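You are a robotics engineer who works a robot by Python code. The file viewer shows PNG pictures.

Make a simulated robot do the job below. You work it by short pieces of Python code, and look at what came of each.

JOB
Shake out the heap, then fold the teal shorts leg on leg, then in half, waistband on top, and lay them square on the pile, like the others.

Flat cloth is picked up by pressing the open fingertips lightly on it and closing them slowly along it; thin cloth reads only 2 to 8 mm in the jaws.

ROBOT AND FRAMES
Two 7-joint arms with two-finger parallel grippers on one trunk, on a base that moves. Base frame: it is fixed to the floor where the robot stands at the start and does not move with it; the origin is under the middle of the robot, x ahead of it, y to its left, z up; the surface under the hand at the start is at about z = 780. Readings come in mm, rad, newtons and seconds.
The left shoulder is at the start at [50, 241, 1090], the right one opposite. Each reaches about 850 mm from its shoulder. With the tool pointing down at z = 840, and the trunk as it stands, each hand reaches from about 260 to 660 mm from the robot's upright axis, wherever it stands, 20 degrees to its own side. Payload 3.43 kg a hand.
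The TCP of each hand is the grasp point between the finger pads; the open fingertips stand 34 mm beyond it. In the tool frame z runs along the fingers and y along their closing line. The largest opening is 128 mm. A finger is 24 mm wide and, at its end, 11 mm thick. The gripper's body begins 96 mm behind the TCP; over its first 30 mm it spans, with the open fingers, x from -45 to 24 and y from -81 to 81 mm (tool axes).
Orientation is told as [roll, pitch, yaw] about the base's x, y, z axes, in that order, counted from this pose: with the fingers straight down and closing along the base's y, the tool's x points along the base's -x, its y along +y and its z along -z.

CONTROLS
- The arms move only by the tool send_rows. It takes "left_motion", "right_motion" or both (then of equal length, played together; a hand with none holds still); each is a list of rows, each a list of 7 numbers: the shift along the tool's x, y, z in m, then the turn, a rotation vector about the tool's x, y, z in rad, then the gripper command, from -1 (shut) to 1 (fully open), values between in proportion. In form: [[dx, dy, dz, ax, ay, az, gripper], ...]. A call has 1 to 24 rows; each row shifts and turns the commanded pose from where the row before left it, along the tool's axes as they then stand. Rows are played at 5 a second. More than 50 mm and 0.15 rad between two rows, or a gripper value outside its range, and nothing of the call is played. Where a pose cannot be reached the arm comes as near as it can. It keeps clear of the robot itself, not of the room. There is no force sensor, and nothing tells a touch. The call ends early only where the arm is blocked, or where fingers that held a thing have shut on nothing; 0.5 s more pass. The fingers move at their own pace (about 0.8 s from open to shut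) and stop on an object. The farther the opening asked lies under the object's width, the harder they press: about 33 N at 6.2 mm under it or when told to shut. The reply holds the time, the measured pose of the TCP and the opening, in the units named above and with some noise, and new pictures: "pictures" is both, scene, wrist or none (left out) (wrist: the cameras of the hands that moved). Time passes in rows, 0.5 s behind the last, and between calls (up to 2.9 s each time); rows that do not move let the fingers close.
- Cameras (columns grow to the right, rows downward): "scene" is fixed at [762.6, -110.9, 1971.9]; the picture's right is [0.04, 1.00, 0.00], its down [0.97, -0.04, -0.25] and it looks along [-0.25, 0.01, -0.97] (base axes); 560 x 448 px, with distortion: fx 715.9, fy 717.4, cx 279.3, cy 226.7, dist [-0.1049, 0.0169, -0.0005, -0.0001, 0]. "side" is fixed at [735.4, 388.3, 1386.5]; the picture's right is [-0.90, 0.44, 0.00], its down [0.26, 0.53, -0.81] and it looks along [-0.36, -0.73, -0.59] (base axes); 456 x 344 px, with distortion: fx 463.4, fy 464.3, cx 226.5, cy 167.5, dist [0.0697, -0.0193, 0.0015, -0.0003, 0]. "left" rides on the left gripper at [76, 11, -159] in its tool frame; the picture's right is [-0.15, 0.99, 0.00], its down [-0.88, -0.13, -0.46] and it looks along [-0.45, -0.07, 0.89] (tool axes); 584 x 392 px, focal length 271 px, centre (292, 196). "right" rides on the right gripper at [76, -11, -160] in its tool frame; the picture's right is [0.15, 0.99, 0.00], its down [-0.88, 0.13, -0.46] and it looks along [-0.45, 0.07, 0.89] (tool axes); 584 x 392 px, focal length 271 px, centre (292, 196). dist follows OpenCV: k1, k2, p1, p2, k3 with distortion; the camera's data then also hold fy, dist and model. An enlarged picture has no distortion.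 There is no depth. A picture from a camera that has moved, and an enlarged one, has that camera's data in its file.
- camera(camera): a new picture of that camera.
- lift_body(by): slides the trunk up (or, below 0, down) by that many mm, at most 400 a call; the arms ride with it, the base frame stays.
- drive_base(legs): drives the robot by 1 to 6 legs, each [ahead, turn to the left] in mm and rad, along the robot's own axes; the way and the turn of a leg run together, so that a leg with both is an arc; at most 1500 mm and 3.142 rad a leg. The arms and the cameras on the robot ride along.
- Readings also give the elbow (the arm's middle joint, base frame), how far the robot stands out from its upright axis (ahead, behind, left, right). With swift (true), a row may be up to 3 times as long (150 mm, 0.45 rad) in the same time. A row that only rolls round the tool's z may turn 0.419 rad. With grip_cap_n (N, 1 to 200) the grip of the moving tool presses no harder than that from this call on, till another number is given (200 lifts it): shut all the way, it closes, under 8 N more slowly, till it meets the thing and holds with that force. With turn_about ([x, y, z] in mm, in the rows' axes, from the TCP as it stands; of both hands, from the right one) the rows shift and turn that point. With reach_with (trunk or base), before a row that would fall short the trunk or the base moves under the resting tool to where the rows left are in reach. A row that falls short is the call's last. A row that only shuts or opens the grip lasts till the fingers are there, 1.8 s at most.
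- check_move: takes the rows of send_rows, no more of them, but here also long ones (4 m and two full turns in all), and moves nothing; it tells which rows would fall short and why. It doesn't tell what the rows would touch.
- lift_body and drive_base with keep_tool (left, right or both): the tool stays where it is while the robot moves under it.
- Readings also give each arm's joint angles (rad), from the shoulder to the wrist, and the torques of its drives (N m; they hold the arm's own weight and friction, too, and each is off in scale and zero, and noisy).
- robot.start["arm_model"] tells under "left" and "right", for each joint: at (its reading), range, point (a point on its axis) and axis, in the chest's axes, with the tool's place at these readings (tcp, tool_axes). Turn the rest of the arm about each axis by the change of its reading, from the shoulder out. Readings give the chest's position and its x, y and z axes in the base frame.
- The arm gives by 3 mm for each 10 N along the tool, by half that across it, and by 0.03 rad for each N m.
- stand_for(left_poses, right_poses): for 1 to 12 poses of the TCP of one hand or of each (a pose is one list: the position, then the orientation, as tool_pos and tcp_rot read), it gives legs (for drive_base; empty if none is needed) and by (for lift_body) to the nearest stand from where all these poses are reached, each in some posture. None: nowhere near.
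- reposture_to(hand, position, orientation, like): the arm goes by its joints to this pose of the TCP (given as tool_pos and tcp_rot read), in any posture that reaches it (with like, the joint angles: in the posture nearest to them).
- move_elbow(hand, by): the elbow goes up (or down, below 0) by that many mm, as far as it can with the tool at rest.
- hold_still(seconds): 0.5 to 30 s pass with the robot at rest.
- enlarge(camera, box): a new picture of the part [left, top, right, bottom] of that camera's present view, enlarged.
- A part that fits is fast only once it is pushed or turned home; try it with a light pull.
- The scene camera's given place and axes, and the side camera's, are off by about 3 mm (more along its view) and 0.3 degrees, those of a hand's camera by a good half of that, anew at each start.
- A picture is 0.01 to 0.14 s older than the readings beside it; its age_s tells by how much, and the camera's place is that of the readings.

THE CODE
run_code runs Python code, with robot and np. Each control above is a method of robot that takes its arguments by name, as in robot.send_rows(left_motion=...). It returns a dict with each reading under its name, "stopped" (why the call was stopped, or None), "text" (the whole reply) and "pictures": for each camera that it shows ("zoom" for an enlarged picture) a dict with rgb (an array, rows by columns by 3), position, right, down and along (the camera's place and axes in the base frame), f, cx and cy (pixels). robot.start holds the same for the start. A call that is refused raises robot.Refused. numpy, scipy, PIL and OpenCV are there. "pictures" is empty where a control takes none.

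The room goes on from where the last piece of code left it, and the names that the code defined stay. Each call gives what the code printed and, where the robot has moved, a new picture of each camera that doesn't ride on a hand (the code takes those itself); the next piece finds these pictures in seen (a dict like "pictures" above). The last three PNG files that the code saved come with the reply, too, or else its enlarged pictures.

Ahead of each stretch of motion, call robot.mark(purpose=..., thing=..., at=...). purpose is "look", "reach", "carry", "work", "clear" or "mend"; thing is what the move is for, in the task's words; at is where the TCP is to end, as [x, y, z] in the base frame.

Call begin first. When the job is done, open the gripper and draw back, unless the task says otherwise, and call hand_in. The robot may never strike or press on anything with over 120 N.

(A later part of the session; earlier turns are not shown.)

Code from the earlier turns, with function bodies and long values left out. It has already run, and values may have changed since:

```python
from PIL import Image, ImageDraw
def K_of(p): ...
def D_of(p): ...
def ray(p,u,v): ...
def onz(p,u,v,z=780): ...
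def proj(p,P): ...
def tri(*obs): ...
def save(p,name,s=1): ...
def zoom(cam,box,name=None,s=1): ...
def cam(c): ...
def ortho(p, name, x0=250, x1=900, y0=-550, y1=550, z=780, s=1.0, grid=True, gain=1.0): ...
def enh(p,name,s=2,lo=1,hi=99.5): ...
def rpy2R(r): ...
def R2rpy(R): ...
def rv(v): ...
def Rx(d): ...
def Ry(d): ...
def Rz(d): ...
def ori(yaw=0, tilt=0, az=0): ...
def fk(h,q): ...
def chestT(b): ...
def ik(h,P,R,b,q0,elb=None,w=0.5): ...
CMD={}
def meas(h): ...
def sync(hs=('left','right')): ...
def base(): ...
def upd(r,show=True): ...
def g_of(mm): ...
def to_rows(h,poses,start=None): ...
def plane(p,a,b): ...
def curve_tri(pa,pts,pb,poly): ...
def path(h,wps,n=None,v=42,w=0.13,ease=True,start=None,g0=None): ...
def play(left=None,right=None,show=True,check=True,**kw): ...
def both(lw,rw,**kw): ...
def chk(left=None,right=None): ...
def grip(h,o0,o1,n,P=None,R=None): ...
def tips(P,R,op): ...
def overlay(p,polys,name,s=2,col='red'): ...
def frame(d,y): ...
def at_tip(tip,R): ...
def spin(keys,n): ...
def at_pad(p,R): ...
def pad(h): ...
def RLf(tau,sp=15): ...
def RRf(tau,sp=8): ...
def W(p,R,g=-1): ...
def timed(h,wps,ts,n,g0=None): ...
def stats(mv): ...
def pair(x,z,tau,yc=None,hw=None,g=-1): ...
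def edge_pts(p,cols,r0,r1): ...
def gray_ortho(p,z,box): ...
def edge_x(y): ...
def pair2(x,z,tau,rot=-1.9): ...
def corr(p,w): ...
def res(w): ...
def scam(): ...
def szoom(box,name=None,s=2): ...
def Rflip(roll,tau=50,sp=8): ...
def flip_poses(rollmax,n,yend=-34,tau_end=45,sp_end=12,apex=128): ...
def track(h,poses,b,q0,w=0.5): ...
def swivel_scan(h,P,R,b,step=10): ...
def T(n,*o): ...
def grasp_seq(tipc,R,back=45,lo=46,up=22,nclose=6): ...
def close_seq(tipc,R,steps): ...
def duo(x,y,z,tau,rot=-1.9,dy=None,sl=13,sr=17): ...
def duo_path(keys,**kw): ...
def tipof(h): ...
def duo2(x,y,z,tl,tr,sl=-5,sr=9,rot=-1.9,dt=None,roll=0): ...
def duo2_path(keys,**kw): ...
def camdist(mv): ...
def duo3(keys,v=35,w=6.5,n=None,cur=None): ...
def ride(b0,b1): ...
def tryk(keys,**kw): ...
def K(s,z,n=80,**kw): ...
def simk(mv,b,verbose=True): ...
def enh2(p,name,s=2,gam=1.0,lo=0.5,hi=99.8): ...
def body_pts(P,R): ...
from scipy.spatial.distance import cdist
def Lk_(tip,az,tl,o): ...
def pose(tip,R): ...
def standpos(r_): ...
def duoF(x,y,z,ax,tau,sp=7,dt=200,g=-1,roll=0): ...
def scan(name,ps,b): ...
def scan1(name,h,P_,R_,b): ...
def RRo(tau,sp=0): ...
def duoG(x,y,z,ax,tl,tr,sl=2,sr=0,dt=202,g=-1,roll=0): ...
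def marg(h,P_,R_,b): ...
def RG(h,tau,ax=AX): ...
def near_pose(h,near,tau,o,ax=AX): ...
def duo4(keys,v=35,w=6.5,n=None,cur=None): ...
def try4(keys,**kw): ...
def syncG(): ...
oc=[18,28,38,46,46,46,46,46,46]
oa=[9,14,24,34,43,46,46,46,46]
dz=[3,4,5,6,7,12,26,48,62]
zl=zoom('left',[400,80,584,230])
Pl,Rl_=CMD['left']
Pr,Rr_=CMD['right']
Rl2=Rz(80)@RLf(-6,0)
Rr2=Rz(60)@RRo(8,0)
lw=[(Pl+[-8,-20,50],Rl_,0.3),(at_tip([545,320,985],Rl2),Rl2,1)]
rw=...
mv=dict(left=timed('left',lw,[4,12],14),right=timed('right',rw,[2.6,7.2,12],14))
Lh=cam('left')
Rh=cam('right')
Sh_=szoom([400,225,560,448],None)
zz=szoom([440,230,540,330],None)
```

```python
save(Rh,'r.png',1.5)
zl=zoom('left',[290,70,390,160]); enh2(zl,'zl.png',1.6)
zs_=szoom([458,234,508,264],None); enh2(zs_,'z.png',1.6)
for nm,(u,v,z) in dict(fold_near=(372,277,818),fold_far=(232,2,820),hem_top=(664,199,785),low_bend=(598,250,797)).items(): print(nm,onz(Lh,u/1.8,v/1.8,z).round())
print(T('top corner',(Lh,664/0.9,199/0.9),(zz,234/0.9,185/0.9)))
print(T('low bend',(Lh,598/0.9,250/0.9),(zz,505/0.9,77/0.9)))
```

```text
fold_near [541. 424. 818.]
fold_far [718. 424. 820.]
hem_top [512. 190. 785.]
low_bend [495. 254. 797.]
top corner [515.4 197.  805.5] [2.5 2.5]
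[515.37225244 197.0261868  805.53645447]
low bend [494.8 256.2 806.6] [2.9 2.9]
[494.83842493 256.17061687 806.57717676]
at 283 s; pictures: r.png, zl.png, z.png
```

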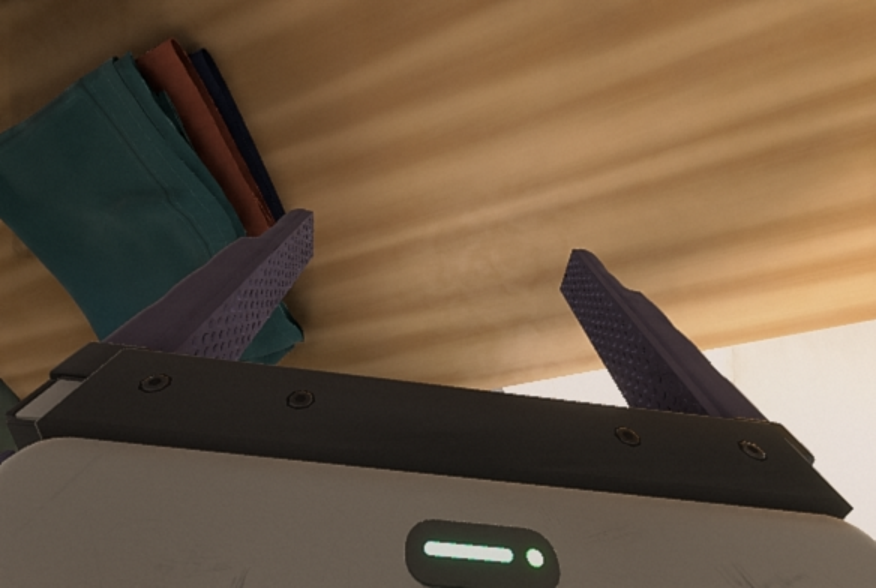

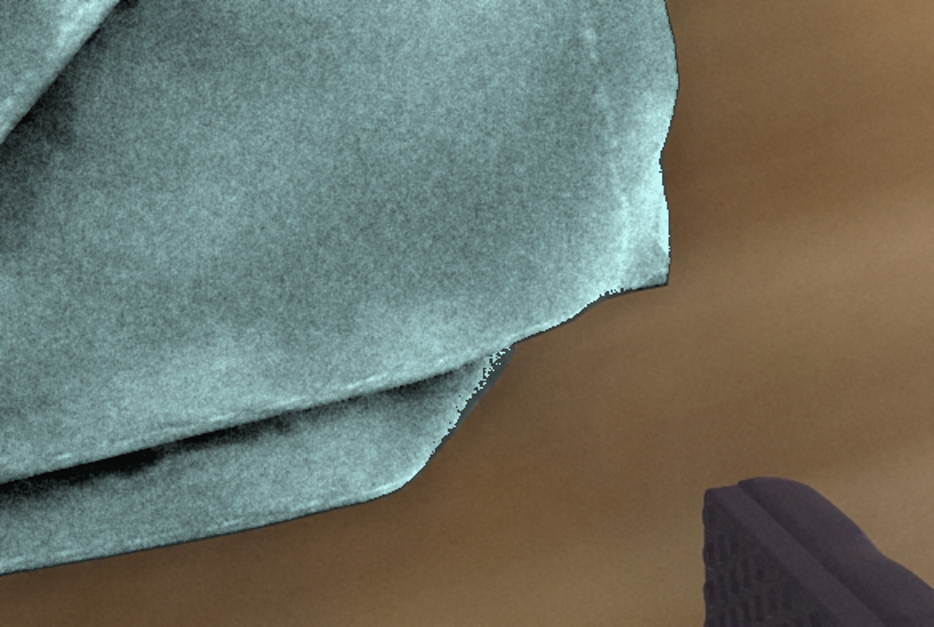

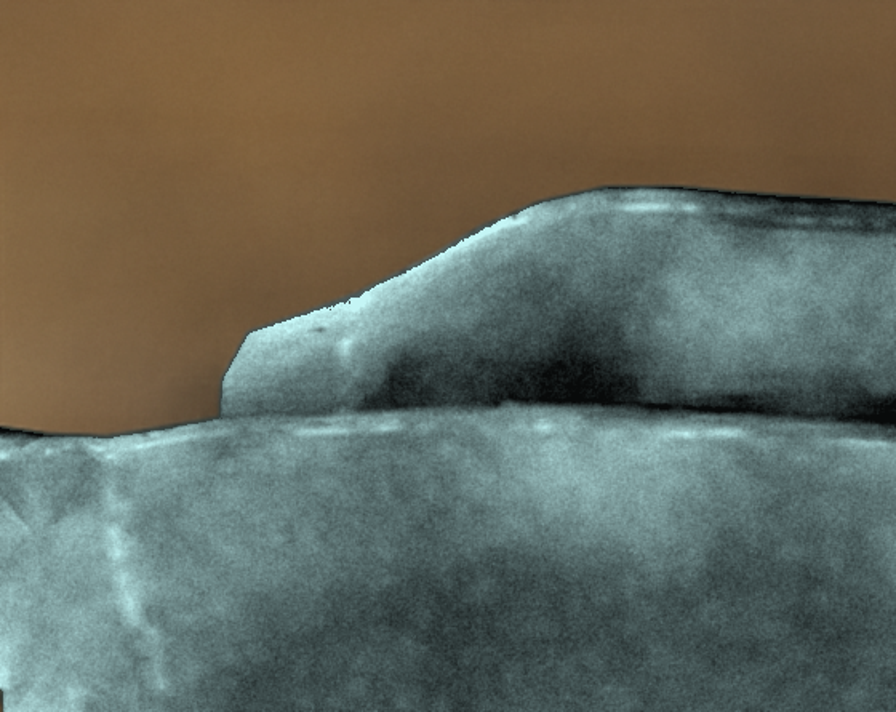

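```python
zr=zoom('right',[155,195,225,250]); enh2(zr,'zr.png',1.6,gam=0.8)
zr2=zoom('right',[0,10,220,250]); enh(zr2,'zr2.png',2)
a=np.array(ortho(Lh,None,470,860,110,480,z=818,s=2,gain=1.8)); b=np.array(ortho(Sh_,None,470,860,110,480,z=818,s=2,gain=1.2))
m=b.sum(2)<30; b[m]=a[m]; Image.fromarray(b).save('o.png')
```

```text
at 283 s; pictures: zr.png, zr2.png, o.png
```

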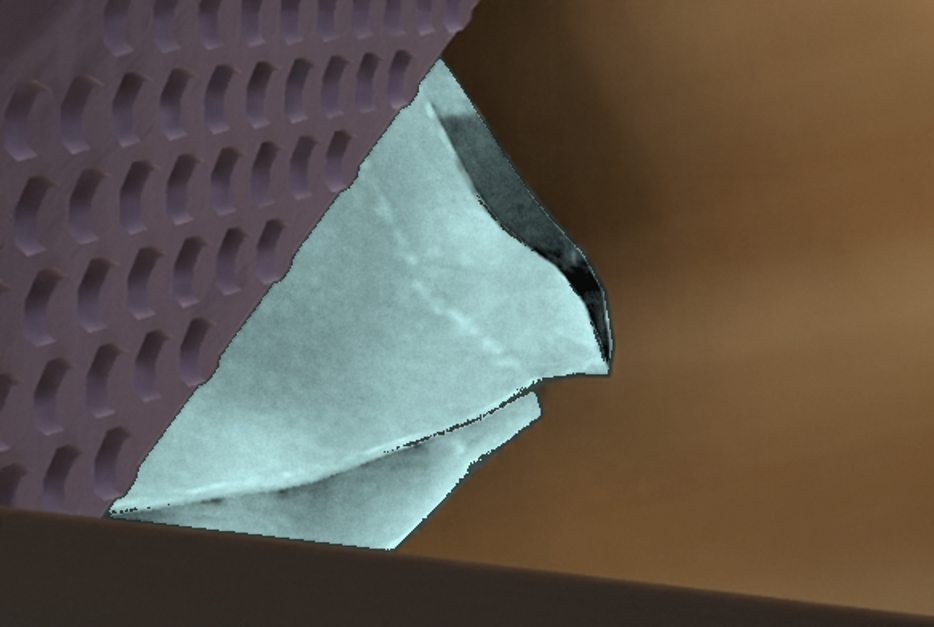

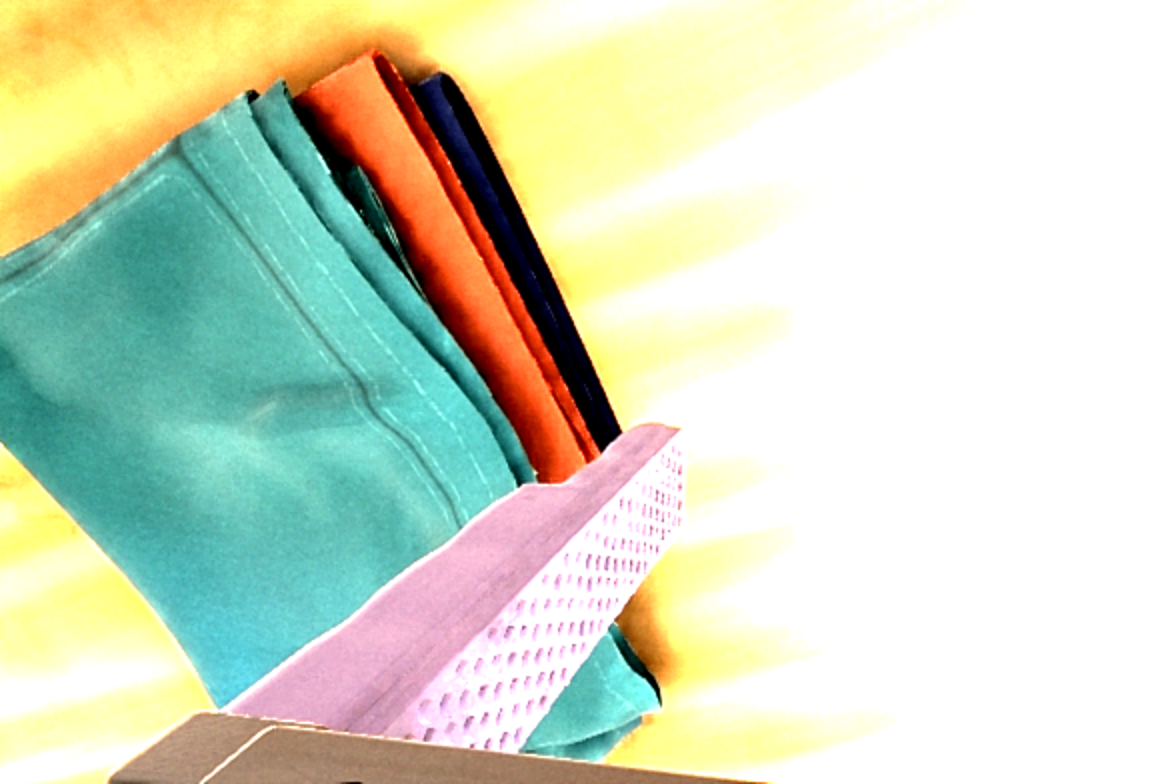

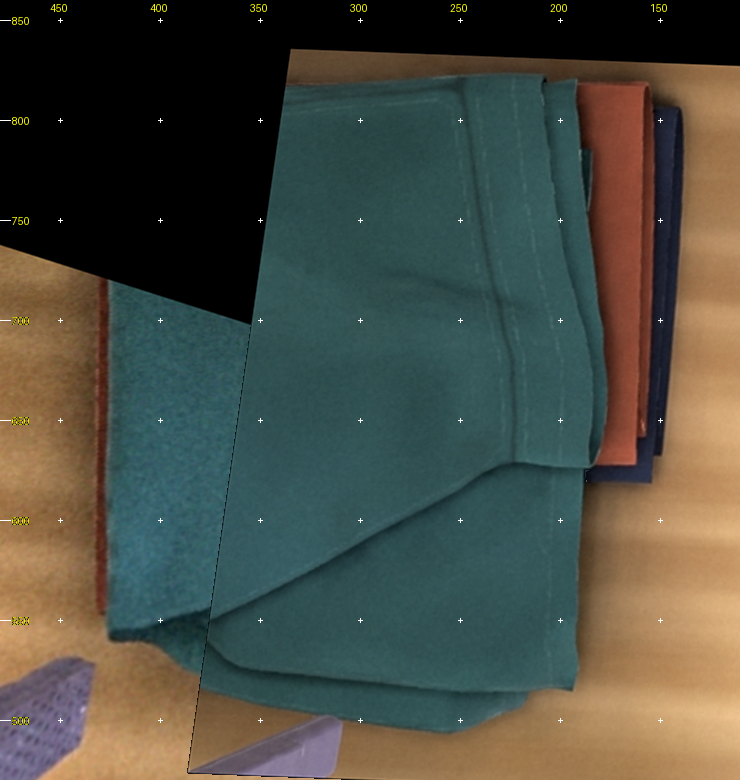

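Request:
hand_in()

```text
Handed in.
```

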